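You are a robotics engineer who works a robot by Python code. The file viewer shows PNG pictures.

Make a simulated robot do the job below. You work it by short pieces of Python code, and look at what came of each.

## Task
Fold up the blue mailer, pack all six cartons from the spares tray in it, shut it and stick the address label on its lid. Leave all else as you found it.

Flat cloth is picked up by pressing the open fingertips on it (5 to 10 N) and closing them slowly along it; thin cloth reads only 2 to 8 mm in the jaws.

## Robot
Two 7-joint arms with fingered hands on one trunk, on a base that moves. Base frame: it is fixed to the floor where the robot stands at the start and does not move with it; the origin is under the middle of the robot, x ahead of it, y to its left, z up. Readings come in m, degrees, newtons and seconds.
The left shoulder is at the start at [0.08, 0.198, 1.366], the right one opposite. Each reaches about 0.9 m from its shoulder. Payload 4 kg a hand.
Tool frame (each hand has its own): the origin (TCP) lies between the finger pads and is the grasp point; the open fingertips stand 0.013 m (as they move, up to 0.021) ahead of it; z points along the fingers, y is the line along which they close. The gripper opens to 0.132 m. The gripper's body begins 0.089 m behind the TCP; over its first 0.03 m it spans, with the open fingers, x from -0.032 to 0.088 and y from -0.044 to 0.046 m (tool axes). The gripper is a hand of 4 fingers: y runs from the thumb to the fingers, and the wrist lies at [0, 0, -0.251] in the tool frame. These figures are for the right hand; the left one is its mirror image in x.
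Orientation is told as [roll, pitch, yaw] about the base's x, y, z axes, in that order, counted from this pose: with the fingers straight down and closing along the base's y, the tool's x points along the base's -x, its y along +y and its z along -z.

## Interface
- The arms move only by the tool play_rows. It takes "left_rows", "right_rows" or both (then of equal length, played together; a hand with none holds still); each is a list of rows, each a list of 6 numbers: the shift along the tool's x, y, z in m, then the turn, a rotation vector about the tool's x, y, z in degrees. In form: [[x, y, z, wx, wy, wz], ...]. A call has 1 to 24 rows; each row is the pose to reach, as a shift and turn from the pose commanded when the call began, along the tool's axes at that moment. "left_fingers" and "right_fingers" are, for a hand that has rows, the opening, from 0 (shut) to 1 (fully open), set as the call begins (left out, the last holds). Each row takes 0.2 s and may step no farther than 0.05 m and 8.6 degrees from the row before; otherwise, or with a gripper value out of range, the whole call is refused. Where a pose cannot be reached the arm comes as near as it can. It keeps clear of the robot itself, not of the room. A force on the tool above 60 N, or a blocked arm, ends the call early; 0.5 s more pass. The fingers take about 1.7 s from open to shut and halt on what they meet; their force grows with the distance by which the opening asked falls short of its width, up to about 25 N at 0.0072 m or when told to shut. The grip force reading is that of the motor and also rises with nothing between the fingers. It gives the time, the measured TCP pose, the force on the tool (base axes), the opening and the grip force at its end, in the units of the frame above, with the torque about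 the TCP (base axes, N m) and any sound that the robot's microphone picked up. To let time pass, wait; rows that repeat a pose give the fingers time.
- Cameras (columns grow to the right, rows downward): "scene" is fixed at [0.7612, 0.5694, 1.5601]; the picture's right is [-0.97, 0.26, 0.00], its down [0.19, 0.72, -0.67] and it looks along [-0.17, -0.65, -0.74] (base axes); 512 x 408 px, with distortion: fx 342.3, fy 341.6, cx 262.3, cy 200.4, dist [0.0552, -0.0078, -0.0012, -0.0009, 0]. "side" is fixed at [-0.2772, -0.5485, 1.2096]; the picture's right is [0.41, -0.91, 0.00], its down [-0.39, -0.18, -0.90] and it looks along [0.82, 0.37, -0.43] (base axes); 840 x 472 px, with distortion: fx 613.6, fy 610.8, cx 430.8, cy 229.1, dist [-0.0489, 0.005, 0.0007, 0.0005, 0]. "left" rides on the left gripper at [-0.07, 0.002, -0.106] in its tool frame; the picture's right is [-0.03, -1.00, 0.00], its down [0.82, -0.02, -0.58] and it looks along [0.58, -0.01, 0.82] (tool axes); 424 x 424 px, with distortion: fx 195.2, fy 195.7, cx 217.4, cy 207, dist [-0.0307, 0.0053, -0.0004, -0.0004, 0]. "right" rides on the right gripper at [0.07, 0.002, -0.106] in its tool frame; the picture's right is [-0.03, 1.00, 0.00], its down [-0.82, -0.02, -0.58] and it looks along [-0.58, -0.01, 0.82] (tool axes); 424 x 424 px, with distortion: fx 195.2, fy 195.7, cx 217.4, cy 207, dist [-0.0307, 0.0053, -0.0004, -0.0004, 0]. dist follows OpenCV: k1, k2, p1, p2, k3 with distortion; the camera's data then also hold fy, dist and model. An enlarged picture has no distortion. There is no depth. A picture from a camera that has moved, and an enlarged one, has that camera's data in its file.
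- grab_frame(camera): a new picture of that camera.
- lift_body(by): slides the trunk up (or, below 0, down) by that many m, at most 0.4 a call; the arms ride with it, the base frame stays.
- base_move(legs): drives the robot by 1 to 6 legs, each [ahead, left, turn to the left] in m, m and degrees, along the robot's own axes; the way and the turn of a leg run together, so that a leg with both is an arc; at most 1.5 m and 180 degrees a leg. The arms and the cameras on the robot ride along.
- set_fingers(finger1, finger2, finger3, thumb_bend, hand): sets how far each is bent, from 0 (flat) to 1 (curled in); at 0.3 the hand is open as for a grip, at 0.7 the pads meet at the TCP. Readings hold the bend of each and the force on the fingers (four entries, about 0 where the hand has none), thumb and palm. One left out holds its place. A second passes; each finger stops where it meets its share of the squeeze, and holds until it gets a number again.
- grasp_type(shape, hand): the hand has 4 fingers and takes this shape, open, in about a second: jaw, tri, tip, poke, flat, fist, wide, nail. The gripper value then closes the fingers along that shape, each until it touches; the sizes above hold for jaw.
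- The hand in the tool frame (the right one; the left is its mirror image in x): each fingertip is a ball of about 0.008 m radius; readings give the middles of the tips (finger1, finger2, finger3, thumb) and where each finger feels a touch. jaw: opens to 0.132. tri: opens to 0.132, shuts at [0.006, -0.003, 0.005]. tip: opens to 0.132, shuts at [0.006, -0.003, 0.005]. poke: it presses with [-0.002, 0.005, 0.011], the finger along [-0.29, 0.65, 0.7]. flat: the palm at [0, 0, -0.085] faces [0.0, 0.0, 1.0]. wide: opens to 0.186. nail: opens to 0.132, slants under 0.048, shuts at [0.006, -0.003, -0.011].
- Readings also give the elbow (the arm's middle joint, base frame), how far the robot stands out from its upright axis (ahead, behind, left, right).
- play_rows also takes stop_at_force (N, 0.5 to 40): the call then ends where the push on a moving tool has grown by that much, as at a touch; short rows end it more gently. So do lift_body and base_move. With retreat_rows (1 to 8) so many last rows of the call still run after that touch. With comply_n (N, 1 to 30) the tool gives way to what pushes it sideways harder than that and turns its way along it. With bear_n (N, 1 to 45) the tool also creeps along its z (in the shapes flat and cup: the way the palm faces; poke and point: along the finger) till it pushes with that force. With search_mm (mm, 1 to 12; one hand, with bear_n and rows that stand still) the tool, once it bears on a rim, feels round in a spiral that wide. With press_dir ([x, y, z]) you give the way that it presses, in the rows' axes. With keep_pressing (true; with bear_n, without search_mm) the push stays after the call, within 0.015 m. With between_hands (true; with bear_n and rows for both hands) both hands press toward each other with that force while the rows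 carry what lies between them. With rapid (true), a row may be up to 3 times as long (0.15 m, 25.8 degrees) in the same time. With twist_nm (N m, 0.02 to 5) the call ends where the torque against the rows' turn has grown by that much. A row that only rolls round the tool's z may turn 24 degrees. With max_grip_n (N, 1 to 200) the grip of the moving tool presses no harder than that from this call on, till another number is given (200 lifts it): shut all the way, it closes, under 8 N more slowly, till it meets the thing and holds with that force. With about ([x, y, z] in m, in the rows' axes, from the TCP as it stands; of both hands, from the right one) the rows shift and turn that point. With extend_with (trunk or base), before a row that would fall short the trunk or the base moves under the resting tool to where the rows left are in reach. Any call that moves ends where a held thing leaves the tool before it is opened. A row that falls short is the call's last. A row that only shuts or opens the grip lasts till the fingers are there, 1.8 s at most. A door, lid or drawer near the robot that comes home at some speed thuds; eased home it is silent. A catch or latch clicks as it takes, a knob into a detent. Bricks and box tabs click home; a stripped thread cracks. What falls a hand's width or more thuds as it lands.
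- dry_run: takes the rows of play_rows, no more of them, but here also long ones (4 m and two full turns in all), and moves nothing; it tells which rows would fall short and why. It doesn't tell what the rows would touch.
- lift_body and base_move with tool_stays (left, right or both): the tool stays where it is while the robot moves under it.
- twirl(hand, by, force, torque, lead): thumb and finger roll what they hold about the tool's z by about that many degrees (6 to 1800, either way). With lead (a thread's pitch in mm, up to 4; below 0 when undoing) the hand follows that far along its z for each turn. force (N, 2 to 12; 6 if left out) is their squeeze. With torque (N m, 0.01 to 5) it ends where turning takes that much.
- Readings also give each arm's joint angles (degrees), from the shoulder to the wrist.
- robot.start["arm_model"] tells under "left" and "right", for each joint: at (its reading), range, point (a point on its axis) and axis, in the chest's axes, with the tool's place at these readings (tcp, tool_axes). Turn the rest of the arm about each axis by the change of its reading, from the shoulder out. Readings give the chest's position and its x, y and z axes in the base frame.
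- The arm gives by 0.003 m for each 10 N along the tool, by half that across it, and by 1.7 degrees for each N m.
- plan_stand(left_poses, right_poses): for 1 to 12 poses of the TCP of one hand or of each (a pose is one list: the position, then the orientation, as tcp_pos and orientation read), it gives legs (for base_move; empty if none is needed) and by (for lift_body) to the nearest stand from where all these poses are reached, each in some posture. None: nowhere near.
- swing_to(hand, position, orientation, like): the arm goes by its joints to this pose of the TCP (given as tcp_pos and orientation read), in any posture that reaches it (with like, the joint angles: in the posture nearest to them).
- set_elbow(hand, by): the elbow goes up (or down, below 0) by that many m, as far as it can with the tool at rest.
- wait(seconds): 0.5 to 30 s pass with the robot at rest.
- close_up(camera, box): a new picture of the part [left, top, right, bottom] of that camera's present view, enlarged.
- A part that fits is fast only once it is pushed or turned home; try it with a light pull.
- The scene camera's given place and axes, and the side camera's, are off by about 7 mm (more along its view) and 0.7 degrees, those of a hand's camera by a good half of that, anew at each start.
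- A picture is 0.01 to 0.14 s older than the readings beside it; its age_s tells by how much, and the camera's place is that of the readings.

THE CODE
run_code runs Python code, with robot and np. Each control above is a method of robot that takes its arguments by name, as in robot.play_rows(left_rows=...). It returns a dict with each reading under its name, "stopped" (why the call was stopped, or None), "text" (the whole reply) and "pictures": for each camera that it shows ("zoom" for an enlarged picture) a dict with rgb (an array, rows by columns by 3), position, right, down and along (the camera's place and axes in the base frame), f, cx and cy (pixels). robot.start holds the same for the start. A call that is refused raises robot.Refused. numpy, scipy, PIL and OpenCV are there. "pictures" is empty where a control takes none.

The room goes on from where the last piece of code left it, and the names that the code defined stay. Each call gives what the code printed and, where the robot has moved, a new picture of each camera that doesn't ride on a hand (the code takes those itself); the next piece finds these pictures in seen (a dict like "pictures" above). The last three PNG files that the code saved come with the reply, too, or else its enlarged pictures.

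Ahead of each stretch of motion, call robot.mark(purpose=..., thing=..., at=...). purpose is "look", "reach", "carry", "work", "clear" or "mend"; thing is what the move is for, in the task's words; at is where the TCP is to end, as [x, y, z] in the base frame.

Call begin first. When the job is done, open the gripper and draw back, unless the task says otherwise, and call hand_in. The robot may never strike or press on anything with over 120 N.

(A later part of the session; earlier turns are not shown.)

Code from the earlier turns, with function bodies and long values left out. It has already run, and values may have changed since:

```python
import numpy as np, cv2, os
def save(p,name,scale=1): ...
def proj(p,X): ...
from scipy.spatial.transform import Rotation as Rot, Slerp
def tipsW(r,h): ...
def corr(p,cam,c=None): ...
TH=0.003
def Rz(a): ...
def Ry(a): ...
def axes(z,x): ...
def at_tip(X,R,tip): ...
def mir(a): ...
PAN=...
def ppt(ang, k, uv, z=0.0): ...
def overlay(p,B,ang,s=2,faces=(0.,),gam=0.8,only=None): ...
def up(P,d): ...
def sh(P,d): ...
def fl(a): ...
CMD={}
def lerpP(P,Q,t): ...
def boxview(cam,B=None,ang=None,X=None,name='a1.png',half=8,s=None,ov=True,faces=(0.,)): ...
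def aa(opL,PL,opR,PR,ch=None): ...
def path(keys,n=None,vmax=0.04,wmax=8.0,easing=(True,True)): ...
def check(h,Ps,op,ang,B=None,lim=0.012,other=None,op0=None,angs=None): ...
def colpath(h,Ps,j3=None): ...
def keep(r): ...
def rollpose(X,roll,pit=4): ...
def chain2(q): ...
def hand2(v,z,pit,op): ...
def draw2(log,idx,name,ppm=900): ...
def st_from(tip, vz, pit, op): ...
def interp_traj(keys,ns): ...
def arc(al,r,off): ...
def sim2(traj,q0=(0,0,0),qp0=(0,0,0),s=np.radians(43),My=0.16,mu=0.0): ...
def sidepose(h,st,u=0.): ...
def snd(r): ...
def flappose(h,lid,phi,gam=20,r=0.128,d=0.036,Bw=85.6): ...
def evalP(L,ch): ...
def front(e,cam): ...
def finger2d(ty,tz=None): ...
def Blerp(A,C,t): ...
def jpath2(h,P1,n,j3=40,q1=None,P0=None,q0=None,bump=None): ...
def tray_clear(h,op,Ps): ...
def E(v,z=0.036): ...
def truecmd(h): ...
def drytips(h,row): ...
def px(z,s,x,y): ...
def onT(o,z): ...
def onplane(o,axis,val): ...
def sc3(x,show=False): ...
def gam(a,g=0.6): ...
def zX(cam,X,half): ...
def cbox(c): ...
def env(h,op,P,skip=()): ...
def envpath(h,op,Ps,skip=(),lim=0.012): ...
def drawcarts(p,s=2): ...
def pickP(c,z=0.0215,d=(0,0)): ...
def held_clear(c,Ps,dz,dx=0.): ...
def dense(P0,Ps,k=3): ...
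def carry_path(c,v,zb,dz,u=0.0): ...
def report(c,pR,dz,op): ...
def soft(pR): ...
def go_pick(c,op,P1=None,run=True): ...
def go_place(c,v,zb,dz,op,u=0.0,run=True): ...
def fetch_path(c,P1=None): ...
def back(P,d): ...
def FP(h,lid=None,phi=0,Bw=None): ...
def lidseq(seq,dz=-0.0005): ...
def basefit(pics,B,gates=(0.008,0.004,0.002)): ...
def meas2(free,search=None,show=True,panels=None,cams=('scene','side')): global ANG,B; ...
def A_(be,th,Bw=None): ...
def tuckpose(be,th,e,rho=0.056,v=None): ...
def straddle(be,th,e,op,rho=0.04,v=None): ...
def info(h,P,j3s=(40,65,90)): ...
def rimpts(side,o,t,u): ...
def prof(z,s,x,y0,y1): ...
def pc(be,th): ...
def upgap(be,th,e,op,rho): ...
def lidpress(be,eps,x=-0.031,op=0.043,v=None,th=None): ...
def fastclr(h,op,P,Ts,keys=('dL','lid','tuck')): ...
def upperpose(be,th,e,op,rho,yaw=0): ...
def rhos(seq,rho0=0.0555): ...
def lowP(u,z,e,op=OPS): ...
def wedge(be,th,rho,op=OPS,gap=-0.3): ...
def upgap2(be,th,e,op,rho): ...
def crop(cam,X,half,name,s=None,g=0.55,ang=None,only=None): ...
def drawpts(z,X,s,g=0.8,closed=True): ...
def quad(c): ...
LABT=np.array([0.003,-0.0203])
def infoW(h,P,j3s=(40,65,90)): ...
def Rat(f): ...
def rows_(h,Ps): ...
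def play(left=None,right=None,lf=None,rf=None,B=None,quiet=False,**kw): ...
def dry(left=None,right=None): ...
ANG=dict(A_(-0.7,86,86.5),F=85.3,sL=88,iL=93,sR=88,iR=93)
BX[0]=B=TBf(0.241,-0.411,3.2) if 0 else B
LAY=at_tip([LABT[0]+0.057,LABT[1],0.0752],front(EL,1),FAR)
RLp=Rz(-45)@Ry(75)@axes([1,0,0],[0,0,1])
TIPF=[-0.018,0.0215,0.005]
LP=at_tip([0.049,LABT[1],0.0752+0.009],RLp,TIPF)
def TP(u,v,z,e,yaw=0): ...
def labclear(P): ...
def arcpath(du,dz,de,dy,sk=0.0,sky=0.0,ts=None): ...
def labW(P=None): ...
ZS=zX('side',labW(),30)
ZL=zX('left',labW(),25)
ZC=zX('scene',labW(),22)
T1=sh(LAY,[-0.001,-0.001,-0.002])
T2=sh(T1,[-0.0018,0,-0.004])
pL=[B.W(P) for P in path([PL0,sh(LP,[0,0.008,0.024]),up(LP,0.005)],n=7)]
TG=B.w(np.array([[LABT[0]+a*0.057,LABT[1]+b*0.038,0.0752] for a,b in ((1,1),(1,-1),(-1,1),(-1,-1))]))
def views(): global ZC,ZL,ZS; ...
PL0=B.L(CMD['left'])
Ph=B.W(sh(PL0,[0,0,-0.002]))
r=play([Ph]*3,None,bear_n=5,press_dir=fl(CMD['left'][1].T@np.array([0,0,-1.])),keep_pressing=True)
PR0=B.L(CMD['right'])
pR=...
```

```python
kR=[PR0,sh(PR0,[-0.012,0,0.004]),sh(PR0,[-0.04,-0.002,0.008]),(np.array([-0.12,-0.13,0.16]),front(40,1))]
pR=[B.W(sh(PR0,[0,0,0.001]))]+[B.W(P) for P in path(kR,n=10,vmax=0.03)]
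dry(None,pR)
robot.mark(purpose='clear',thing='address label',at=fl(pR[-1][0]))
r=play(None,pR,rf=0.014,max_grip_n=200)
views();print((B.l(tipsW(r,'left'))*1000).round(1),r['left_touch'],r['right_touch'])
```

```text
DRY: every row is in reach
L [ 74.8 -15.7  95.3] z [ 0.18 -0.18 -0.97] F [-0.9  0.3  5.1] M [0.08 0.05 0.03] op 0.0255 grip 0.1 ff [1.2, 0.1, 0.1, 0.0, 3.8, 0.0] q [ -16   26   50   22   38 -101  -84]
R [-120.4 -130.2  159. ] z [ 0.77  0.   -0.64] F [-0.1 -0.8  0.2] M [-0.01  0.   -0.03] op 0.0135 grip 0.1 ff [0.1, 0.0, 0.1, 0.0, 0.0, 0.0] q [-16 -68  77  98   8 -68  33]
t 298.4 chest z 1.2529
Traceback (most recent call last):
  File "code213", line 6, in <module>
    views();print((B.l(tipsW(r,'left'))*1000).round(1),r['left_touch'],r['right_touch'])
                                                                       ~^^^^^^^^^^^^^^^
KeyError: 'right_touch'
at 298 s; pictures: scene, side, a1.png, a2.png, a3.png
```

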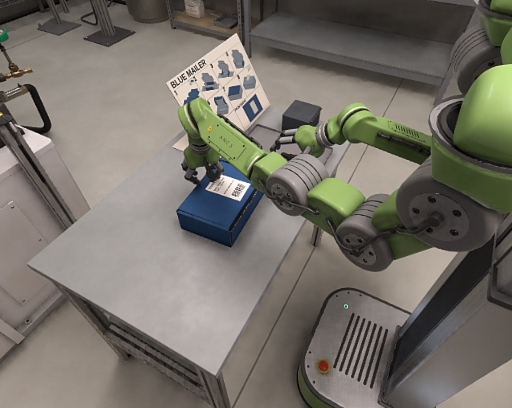

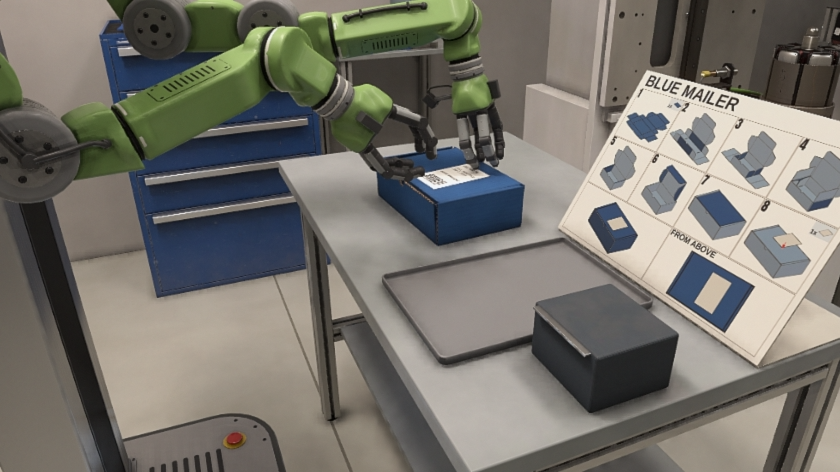

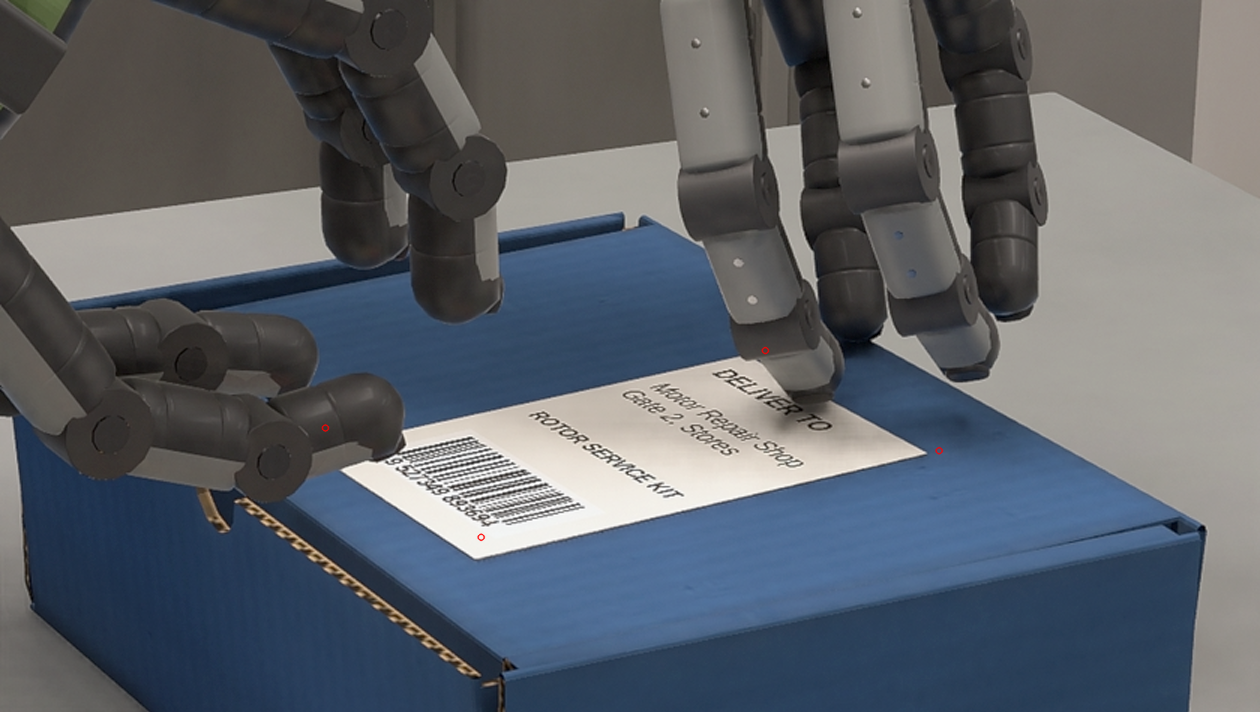

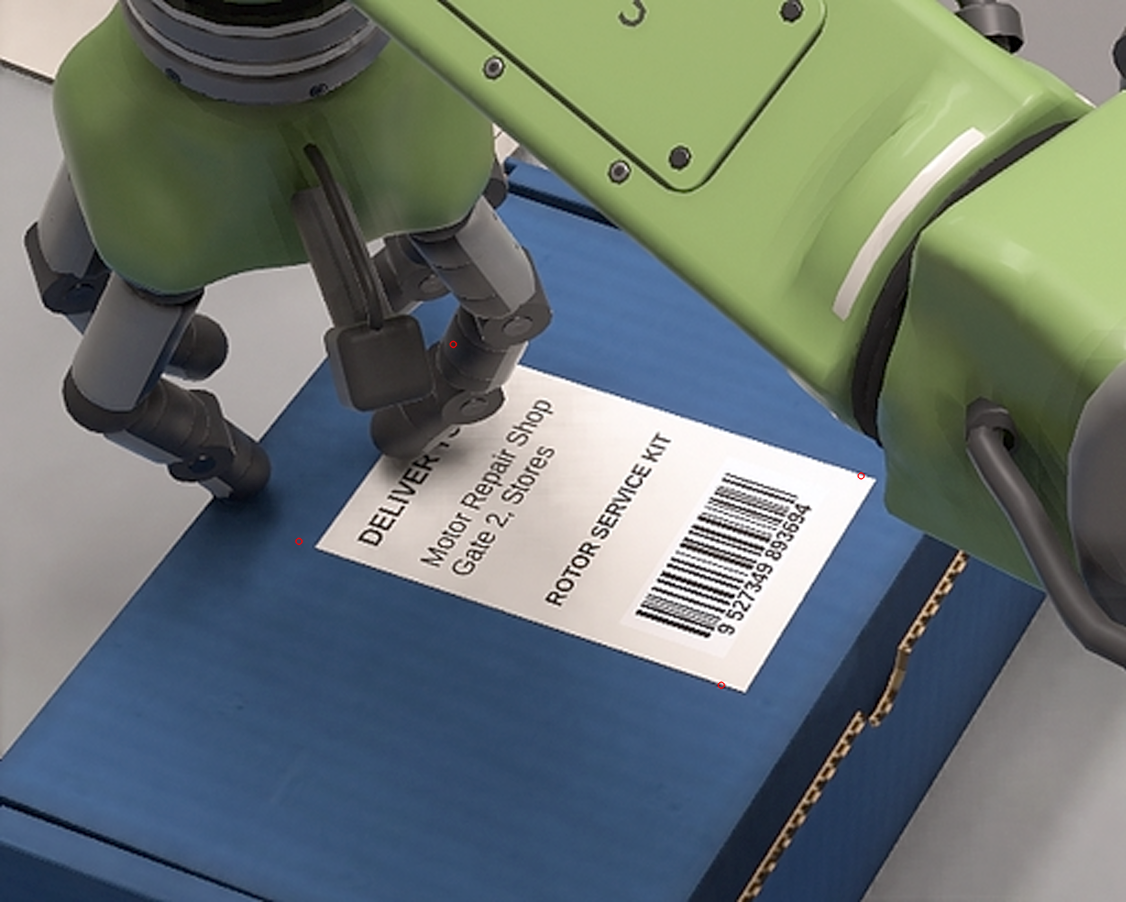

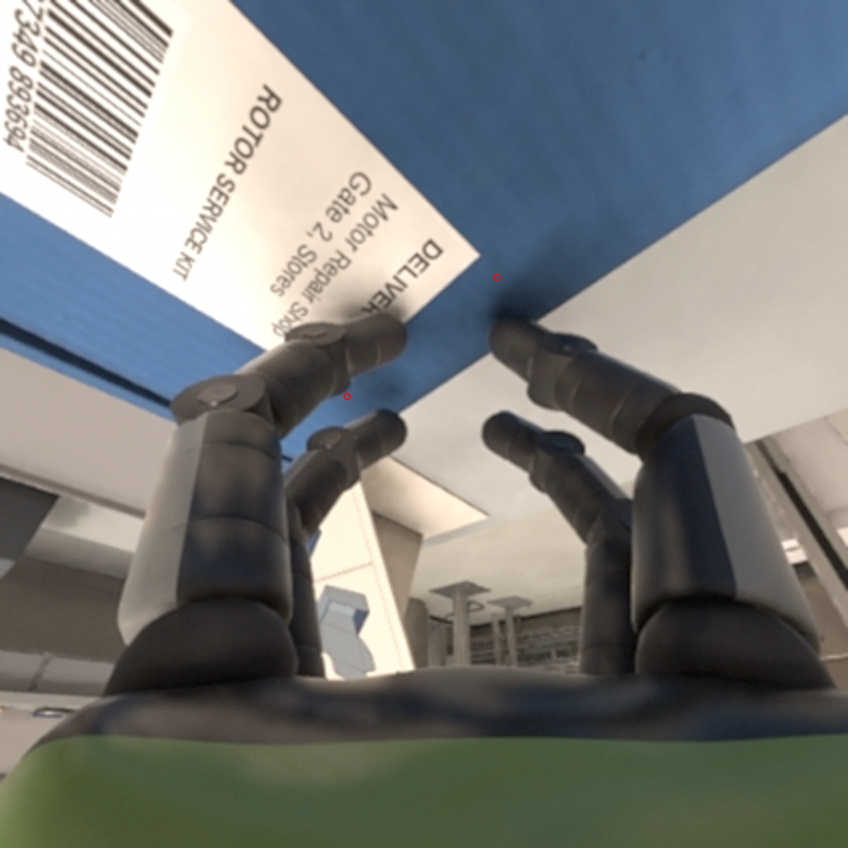

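```python
def lidz(u): return 0.0757-(0.0865-u)*0.012
def labmeas(name='a1.png',cam='scene'):
    X=B.w(np.array([[a*0.07,-0.02+b*0.05,0.075] for a in (1,-1) for b in (1,-1)]));z=zX(cam,X,6)
    S=6;us=np.arange(-0.095,0.095,0.001/S*1.5);vs=np.arange(-0.09,0.05,0.001/S*1.5)
    U,V=np.meshgrid(us[::-1],vs[::-1],indexing='ij');W=B.w(np.c_[U.ravel(),V.ravel(),lidz(U.ravel())]);q=proj(z,W)
    im=cv2.remap(z['rgb'],q[:,0].reshape(U.shape).astype(np.float32),q[:,1].reshape(U.shape).astype(np.float32),cv2.INTER_CUBIC)
    m=((im.min(2)>150)&(np.abs(U)<0.07)&(np.abs(V+0.02)<0.05)).astype(np.uint8)
    c=max(cv2.findContours(m,cv2.RETR_EXTERNAL,cv2.CHAIN_APPROX_NONE)[0],key=cv2.contourArea);(cx,cy),(w,h),an=cv2.minAreaRect(c);k=us[1]-us[0]
    if an>45: an-=90;w,h=h,w
    print('label centre u,v',round((us[-1]-cy*k)*1000,1),round((vs[-1]-cx*k)*1000,1),'size',round(h*k*1000,1),round(w*k*1000,1),'yaw',round(-an,2))
    if name: save(im,name)
labmeas('a1.png')
PL0=B.L(CMD['left']);tf=PL0[0]+PL0[1]@np.array(TIPF)
Rs_=Rot.from_rotvec(np.radians(0.9)*np.array([1,-1,0])/np.sqrt(2)).as_matrix()@PL0[1]
tl=lambda R:R@np.array([-0.018,-0.0215,0.005])-R@np.array(TIPF)
print(tl(PL0[1]),tl(Rs_))
Pa=at_tip(tf+[0,0,-0.001],Rs_,TIPF)
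pL=[Pa,Pa,Pa,sh(Pa,[-0.005,0,0]),sh(Pa,[-0.012,0,0])]
robot.mark(purpose='work',thing='address label',at=fl(B.W(pL[-1])[0]))
r=play([B.W(P) for P in pL],None,bear_n=10,press_dir=fl(CMD['left'][1].T@np.array([0,0,-1.])))
print((B.l(tipsW(r,'left'))*1000).round(1));labmeas('a2.png')
```

```text
label centre u,v -1.5 -25.1 size 115.0 84.5 yaw 0.74
[ 0.0304  0.0304 -0.    ] [0.0304 0.0304 0.0007]
L [ 65.9 -16.3  95.1] z [ 0.2  -0.17 -0.96] F [2.2 0.9 9.9] M [ 0.26 -0.06 -0.07] op 0.0264 grip 0.2 ff [2.6, 0.0, 0.0, 0.1, 7.3, 0.1] q [ -17   22   53   24   37 -102  -83]
R [-120.6 -130.1  159.1] z [ 0.77  0.   -0.64] F [0.1 0.6 0.2] M [-0.04 -0.   -0.02] op 0.0135 grip 0.1 ff [0.0, 0.1, 0.0, 0.0, 0.0, 0.0] q [-16 -68  77  98   8 -68  33]
t 299.9 chest z 1.2529
[[ 40.3 -19.4  85.3]
 [ 63.9 -44.2  94.7]
 [ 93.1 -14.2  95.5]
 [ 71.   10.6  84.9]]
label centre u,v -1.6 -24.9 size 115.3 84.1 yaw 0.78
at 300 s; pictures: scene, side, a1.png, a2.png
```

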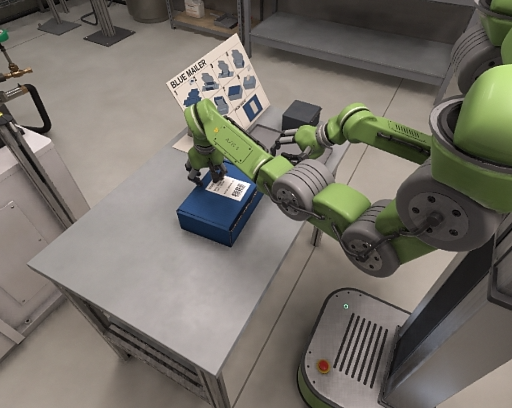

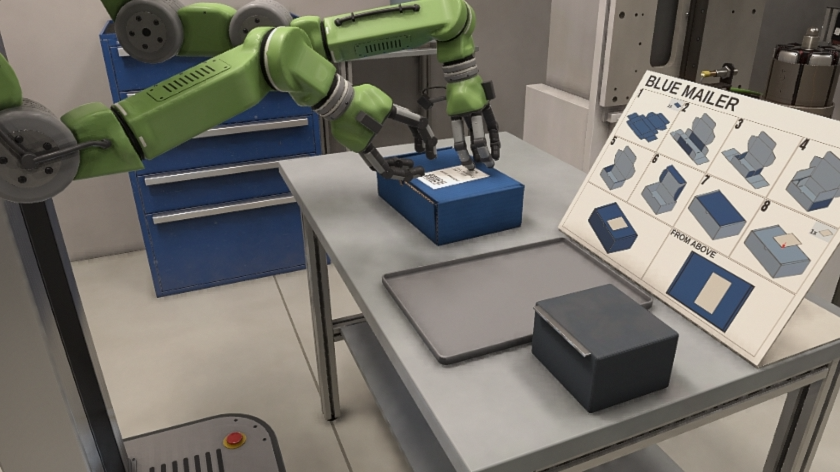

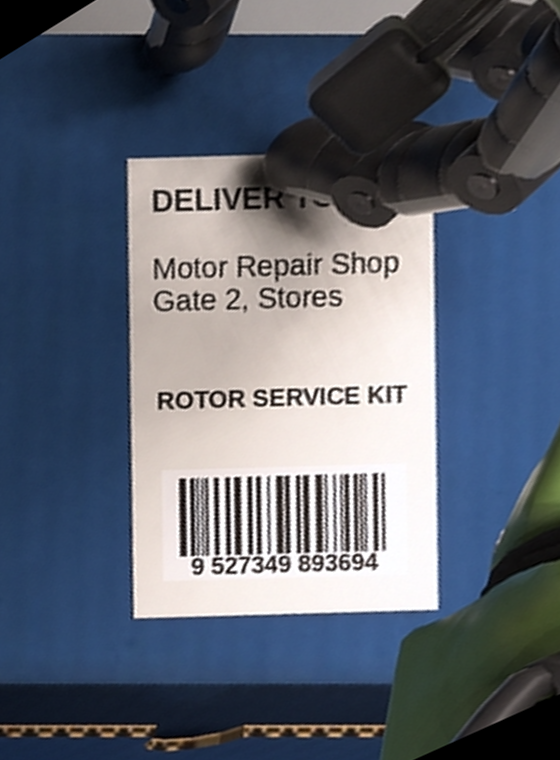

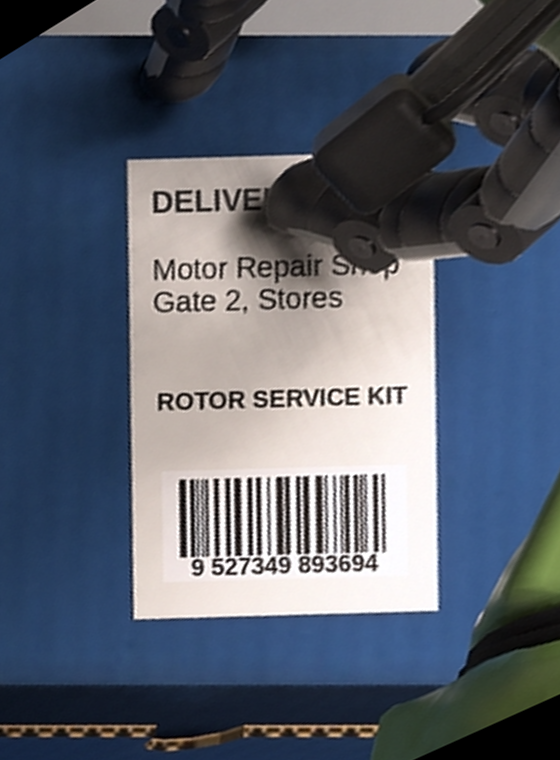

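```python
PL0=B.L(CMD['left']);tf=PL0[0]+PL0[1]@np.array(TIPF);print(tf)
Rs2=Rot.from_rotvec(np.radians(0.8)*np.array([1,-1,0])/np.sqrt(2)).as_matrix()@PL0[1]
def SP(u,v,dyaw): return at_tip([u,v,tf[2]-(tf[0]-u)*0.012],Rz(dyaw)@Rs2,TIPF)
kL=[PL0,SP(-0.01,-0.023,6),SP(-0.049,-0.033,32),SP(-0.049,-0.050,30),SP(-0.018,-0.051,14),SP(0.047,-0.050,4)]
pLl=path(kL,n=20,vmax=0.015,wmax=7);pL=[B.W(P) for P in pLl]
for P in pLl: print(((P[0]+P[1]@np.array(TIPF))*1000).round(),((P[0]+P[1]@np.array([-0.018,-0.0215,0.005]))*1000).round())
check('left',pL,0.027,ANG,other=(0.014,CMD['right']));print(colpath('left',pL,80));dry(pL,None)
```

```text
[ 0.0374 -0.0199  0.0792]
[ 32. -20.  79.] [63. 10. 80.]
[ 23. -21.  79.] [53. 10. 80.]
[ 11. -21.  79.] [40. 10. 80.]
[ -2. -22.  79.] [27. 10. 80.]
[-14. -24.  79.] [12. 10. 80.]
[-25. -26.  78.] [-2. 10. 80.]
[-34. -28.  78.] [-15.  10.  80.]
[-42. -31.  78.] [-27.  10.  80.]
[-48. -33.  78.] [-38.   9.  79.]
[-49. -43.  78.] [-39.  -1.  79.]
[-47. -51.  78.] [-35. -10.  79.]
[-37. -52.  78.] [-21. -13.  80.]
[-26. -52.  78.] [ -6. -14.  80.]
[-14. -51.  79.] [  9. -14.  80.]
[ -2. -51.  79.] [ 23. -15.  80.]
[ 10. -51.  79.] [ 36. -16.  80.]
[ 22. -51.  79.] [ 49. -17.  80.]
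[ 35. -51.  79.] [ 62. -17.  80.]
[ 43. -50.  79.] [ 71. -18.  81.]
[ 47. -50.  79.] [ 75. -18.  81.]
left 20 rows; step [0.013 5.858] margin 38 (19, array([ -20.,   33.,   26.,   45.,   37., -108.,  -72.])) 
   clear {'B': (3.3, 'f-1-1.3', 19), 'lid': (-3.7, 'f-1+1.3', 0)} 
   arms (38, 'palm', 'f+1+1.1', 10)
[213, 205, 194, 184, 172, 163, 157, 153, 151, 154, 157, 162, 170, 180, 190, 199, 209, 220, 226, 230]
DRY: every row is in reach
at 300 s; pictures: scene, side
```

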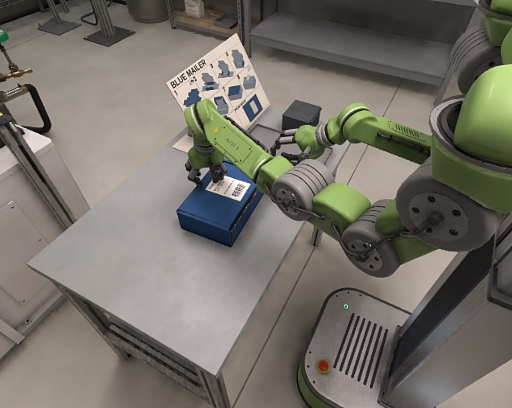

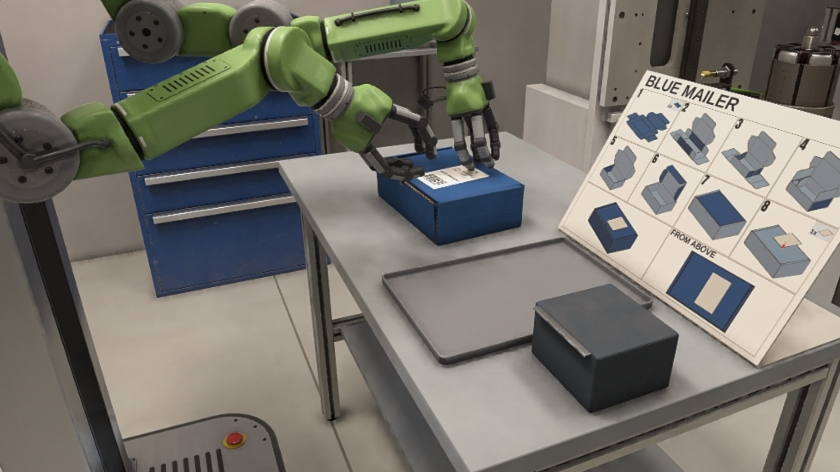

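```python
def rock(P,a):
    t=P[0]+P[1]@np.array(TIPF);return at_tip(t,Rot.from_rotvec(np.radians(a)*np.array([1,-1,0])/np.sqrt(2)).as_matrix()@P[1],TIPF)
pre=[rock(sh(PL0,[-0.001,0,0]),4.5)]
pLl2=pre+[rock(P,a) for P,a in zip(pLl,[5,5,2.5]+[0]*17)]
pL=[B.W(P) for P in pLl2];dry(pL,None)
robot.mark(purpose='work',thing='address label',at=fl(pL[-1][0]))
r=play(pL,None,bear_n=10,press_dir=fl(CMD['left'][1].T@np.array([0,0,-1.])))
print((B.l(tipsW(r,'left'))*1000).round(1));labmeas('a1.png')
z=boxview('side',half=12,name='a2.png',ov=False)
```

```text
DRY: every row is in reach
L [ 71.9 -46.8  93. ] z [ 0.21 -0.15 -0.97] F [-2.7 -1.3  9.2] M [0.03 0.22 0.06] op 0.0256 grip 0.1 ff [7.5, 0.0, 0.0, 0.1, 0.9, 0.1] q [-20  28  48  21  33 -99 -77]
R [-120.5 -130.5  159.1] z [ 0.77  0.   -0.64] F [0.2 0.  0.6] M [-0.04 -0.   -0.01] op 0.0135 grip 0.1 ff [0.1, 0.0, 0.0, 0.0, 0.0, 0.0] q [-16 -68  77  98   8 -68  33]
t 304.6 chest z 1.2522
[[ 48.3 -49.2  84.1]
 [ 72.1 -74.8  92.4]
 [ 98.9 -42.6  93.3]
 [ 72.9 -21.3  83.6]]
label centre u,v -0.2 -20.8 size 115.0 76.1 yaw 1.02
at 305 s; pictures: scene, side, a1.png, a2.png
```

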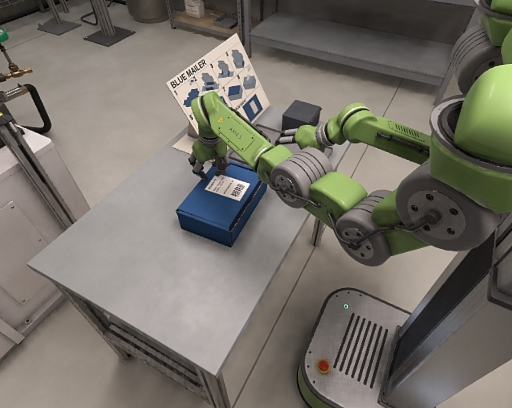

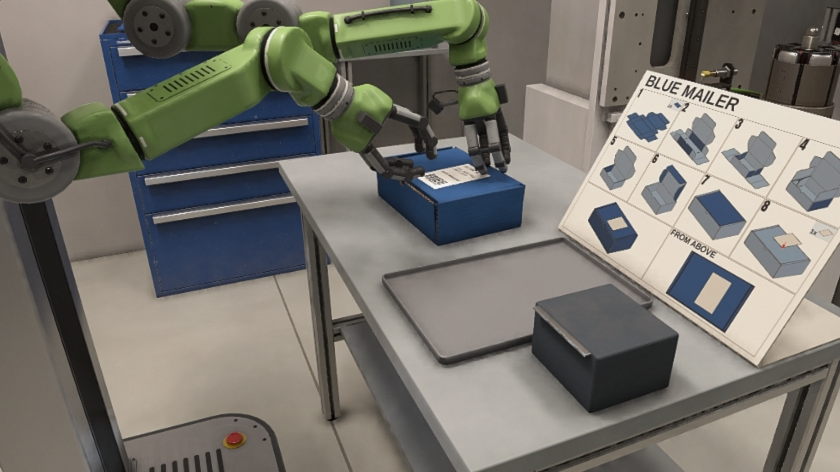

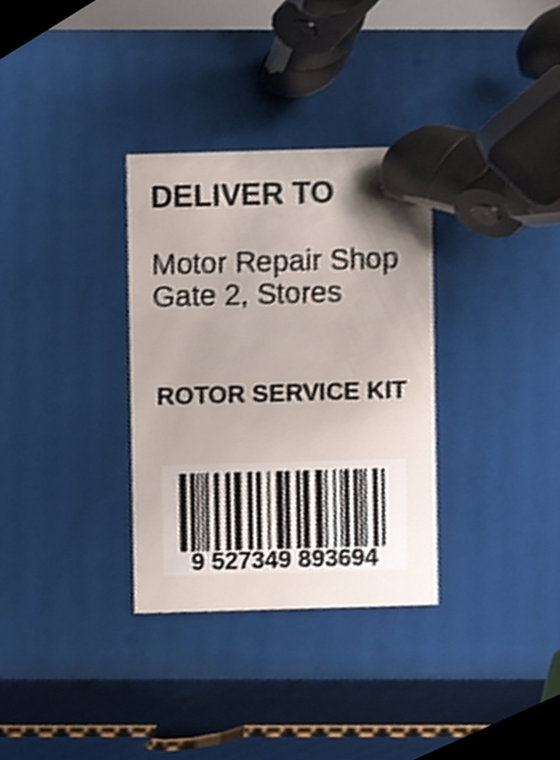

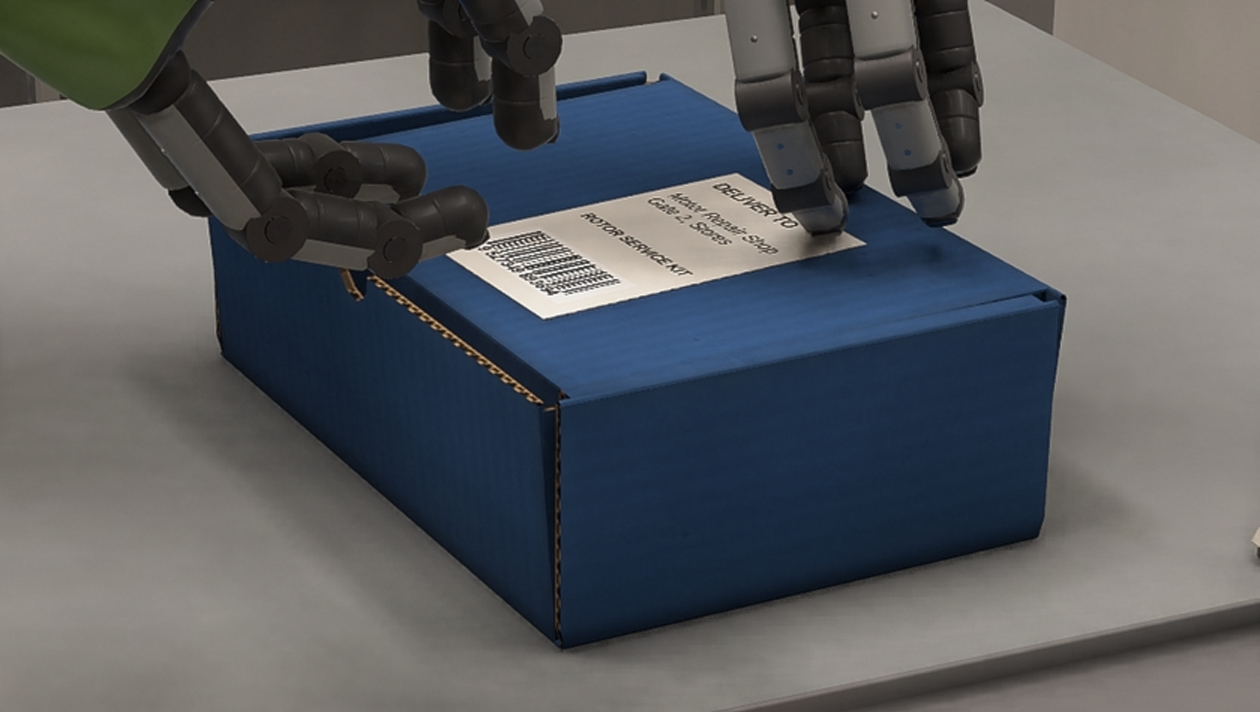

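```python
PL0=B.L(CMD['left']);PR0=B.L(CMD['right'])
LF=(np.array([-0.02,0.20,0.215]),Rz(-35)@Ry(72)@axes([1,0,0],[0,0,1]))
pLl=[up(PL0,0.018)]+path([up(PL0,0.018),sh(PL0,[-0.012,0.02,0.06]),sh(PL0,[-0.05,0.12,0.11]),LF],n=10,vmax=0.04,easing=(False,True))
pRl=path([PR0,(np.array([-0.125,-0.15,0.215]),front(48,1))],n=9)
pL=[B.W(P) for P in pLl];pR=[B.W(P) for P in pRl]
print([(P[0]*1000).round().tolist() for P in pLl])
check('left',pL,0.09,ANG,op0=0.027,other=(0.09,pR));check('right',pR,0.09,ANG,op0=0.014,lim=0.03);print(colpath('left',pL,85),colpath('right',pR,85));dry(pL,pR)
```

```text
[[73.0, -44.0, 108.0], [65.0, -32.0, 138.0], [55.0, -11.0, 162.0], [44.0, 15.0, 179.0], [34.0, 45.0, 191.0], [23.0, 75.0, 200.0], [12.0, 106.0, 206.0], [1.0, 137.0, 211.0], [-10.0, 169.0, 214.0], [-16.0, 189.0, 215.0], [-20.0, 200.0, 215.0]]
left 11 rows; step [0.033 2.007] margin 15 (10, array([   8.,   -8.,   76.,   60.,   73., -149.,  -61.])) 
   clear {} 
   arms (88, 'arm2', 'cam', 0)
right 9 rows; step [0.008 1.121] margin 24 (1, array([-15., -37.,  39., 123.,  19., -92.,  37.])) 
   clear {} 
   arms (999,)
[230, 222, 211, 199, 184, 171, 159, 148, 139, 133, 130] [109, 108, 105, 103, 101, 99, 97, 95, 94]
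DRY: every row is in reach
at 305 s; pictures: scene, side
```

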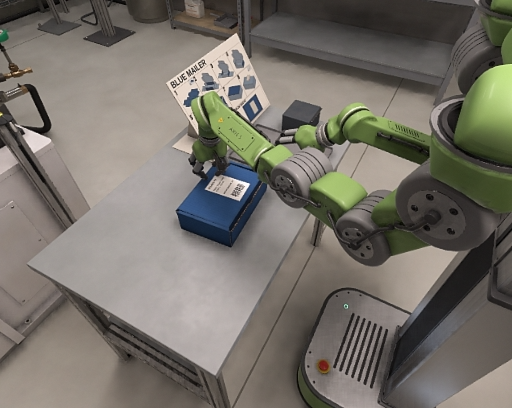

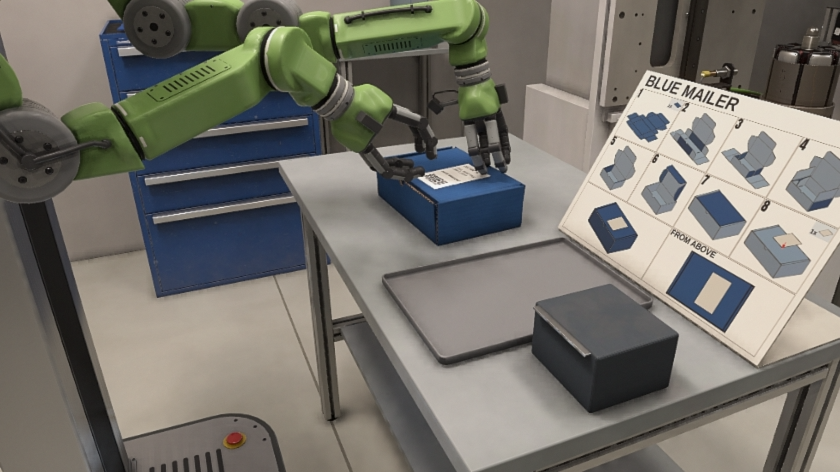

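```python
LF=(np.array([-0.01,0.19,0.21]),Rz(-40)@Ry(62)@axes([1,0,0],[0,0,1]))
pLl=[up(PL0,0.018)]+path([up(PL0,0.018),sh(PL0,[-0.012,0.02,0.06]),(PL0[0]+[-0.045,0.12,0.105],lerpP(PL0,LF,0.55)[1]),LF],n=10,vmax=0.04,easing=(False,True))
pL=[B.W(P) for P in pLl];print(colpath('left',pL,85));check('left',pL,0.09,ANG,op0=0.027,other=(0.09,pR));dry(pL,pR)
robot.mark(purpose='clear',thing='blue mailer',at=fl(pL[-1][0]))
r=play(pL,pR,lf=0.09,rf=0.09)
z=boxview('side',half=12,name='a1.png',ov=False)
a=robot.grab_frame(camera='left')['pictures']['left']['rgb'];b=robot.grab_frame(camera='right')['pictures']['right']['rgb']
save(cv2.resize(np.hstack([a,b]),None,fx=1.6,fy=1.6,interpolation=cv2.INTER_CUBIC),'a2.png')
z=boxview('scene',half=12,name='a3.png',ov=False)
```

```text
[230, 222, 211, 193, 172, 156, 142, 131, 121, 117, 113]
left 11 rows; step [0.032 2.32 ] margin 24 (10, array([  11.,  -11.,   71.,   68.,   72., -136.,  -76.])) 
   clear {} 
   arms (88, 'arm2', 'cam', 0)
DRY: every row is in reach
L [-10.5 190.  211.8] z [ 0.36 -0.3  -0.88] F [ 0.3 -0.7  0.7] M [0.   0.03 0.  ] op 0.0874 grip 0.0 ff [0.0, 0.1, 0.0, 0.0, 0.0, 0.1] q [  11  -22   94   47   62 -122  -88]
R [-126.2 -149.4  214.3] z [ 0.67  0.   -0.75] F [ 0.1 -0.  -0.1] M [0.01 0.02 0.  ] op 0.0898 grip 0.1 ff [0.0, 0.0, 0.0, 0.0, 0.0, 0.0] q [-10 -68  90  97  24 -93  33]
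t 308.0 chest z 1.2521
at 308 s; pictures: scene, side, a1.png, a2.png, a3.png
```

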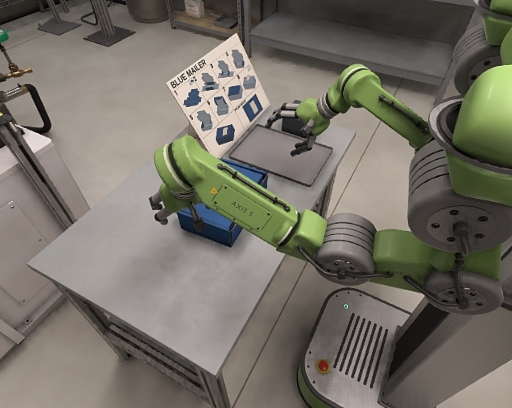

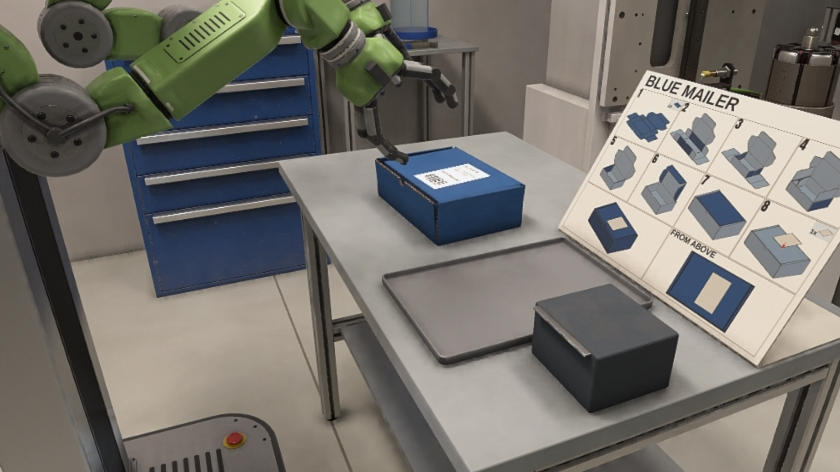

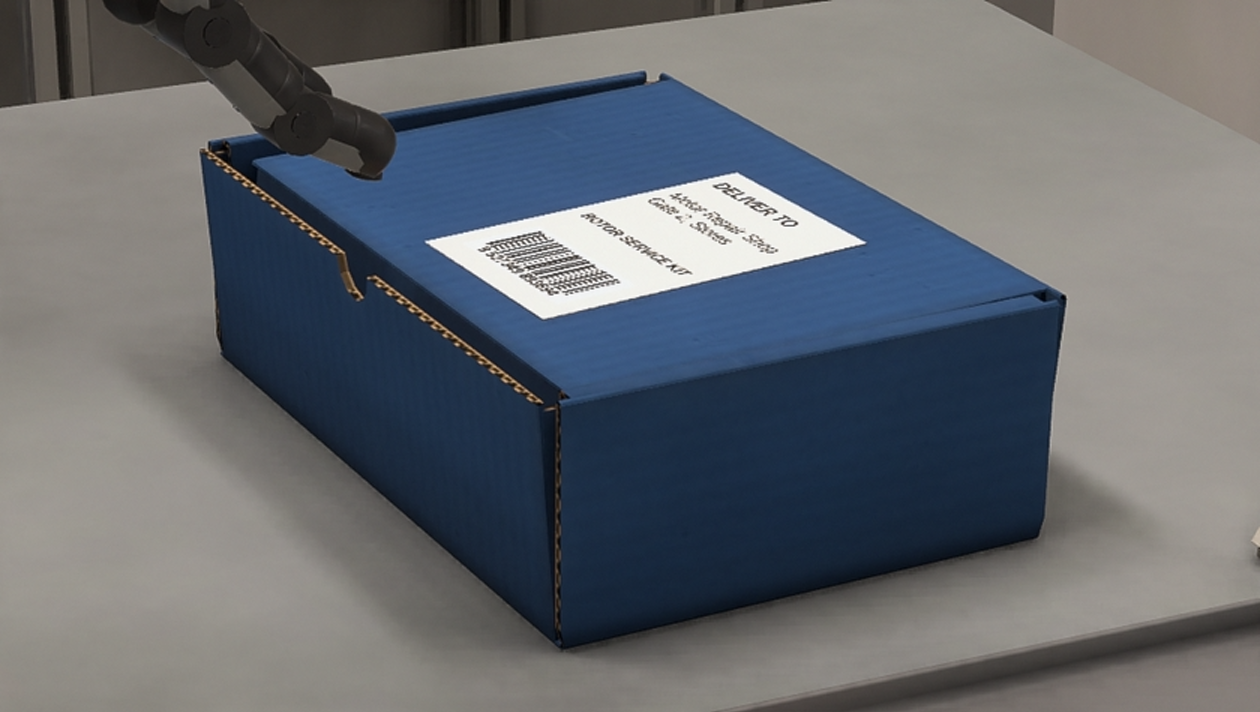

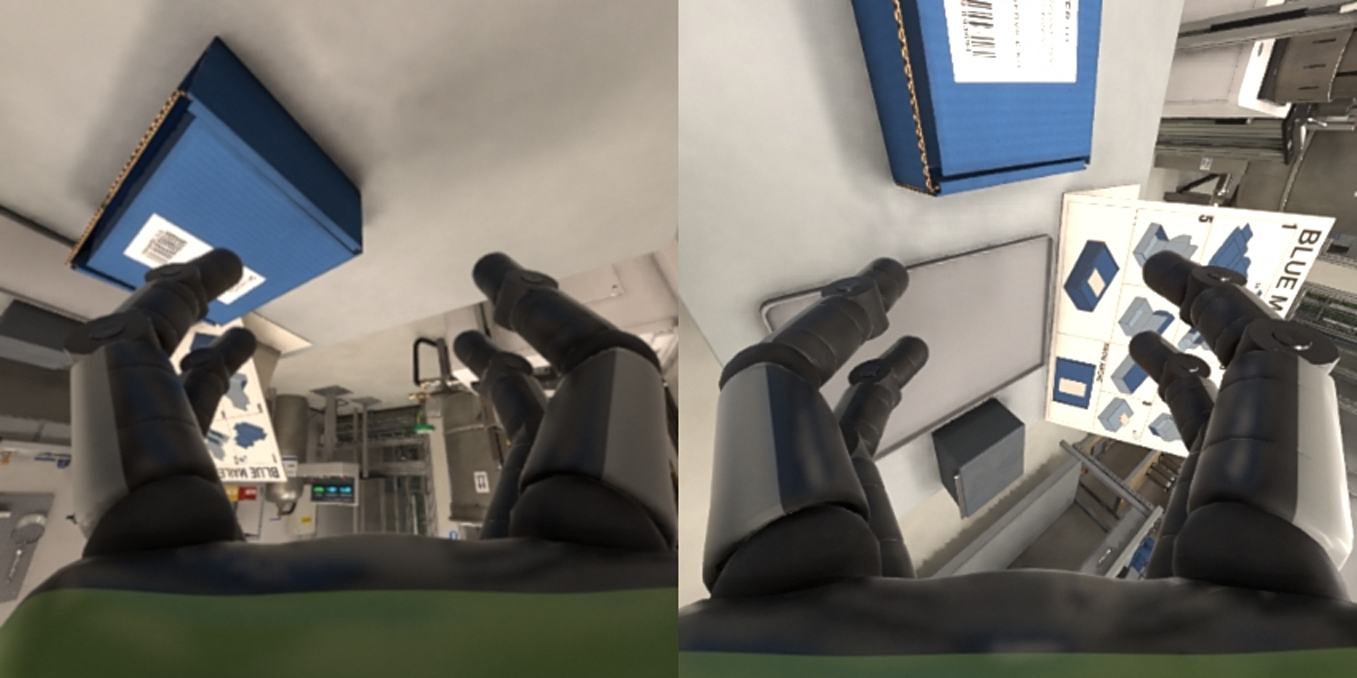

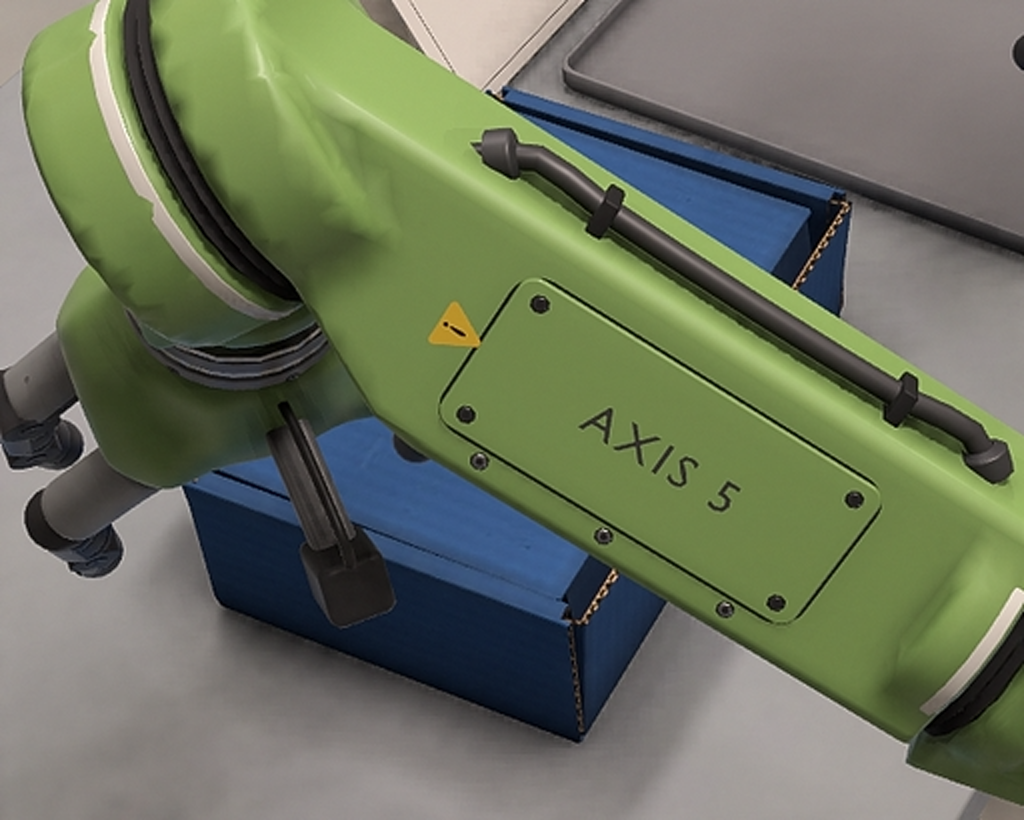

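```python
X=B.w(np.concatenate([ppt(ANG,k,PAN[k][1]) for k in PAN]))
z0=zX('side',X,12)
r=keep(robot.wait(seconds=5))
z1=zX('side',X,12)
d=np.abs(cv2.GaussianBlur(z0['rgb'].astype(float),(0,0),1.5)-cv2.GaussianBlur(z1['rgb'].astype(float),(0,0),1.5)).max(2);print('max change',d.max().round(1),(d>25).sum())
ims=[]
for a in (dict(ANG,sL=76,iL=104.5),dict(ANG,sL=90,iL=91)):
    row=[]
    for cam,P in [('side',[-0.079,0.124,0.072]),('side',[0.079,0.124,0.072]),('scene',[-0.079,0.124,0.072])]:
        z=zX(cam,B.w(np.atleast_2d(P)),40);q=proj(z,B.w(np.atleast_2d(P)))[0];h=int(z['f']*0.013/((B.w(np.array(P))-z['position'])@z['along']));s=220/h
        im=overlay(z,B,a,s,(-TH,),0.55,['oL','sL','iL']);c=(q*s).astype(int);row.append(im[c[1]-210:c[1]+210,c[0]-210:c[0]+210])
    ims.append(np.hstack(row))
save(np.vstack(ims),'a1.png')
s0=robot.start['pictures']['side']['rgb'];s1=robot.grab_frame(camera='side')['pictures']['side']['rgb']
save(np.vstack([s0,s1]),'a2.png')
save(cv2.resize((0.5*s0+0.5*s1).astype(np.uint8)[60:472,270:840],None,fx=2,fy=2,interpolation=cv2.INTER_CUBIC),'a3.png')
```

```text
max change 33.8 128
at 313 s; pictures: scene, side, a1.png, a2.png, a3.png
```

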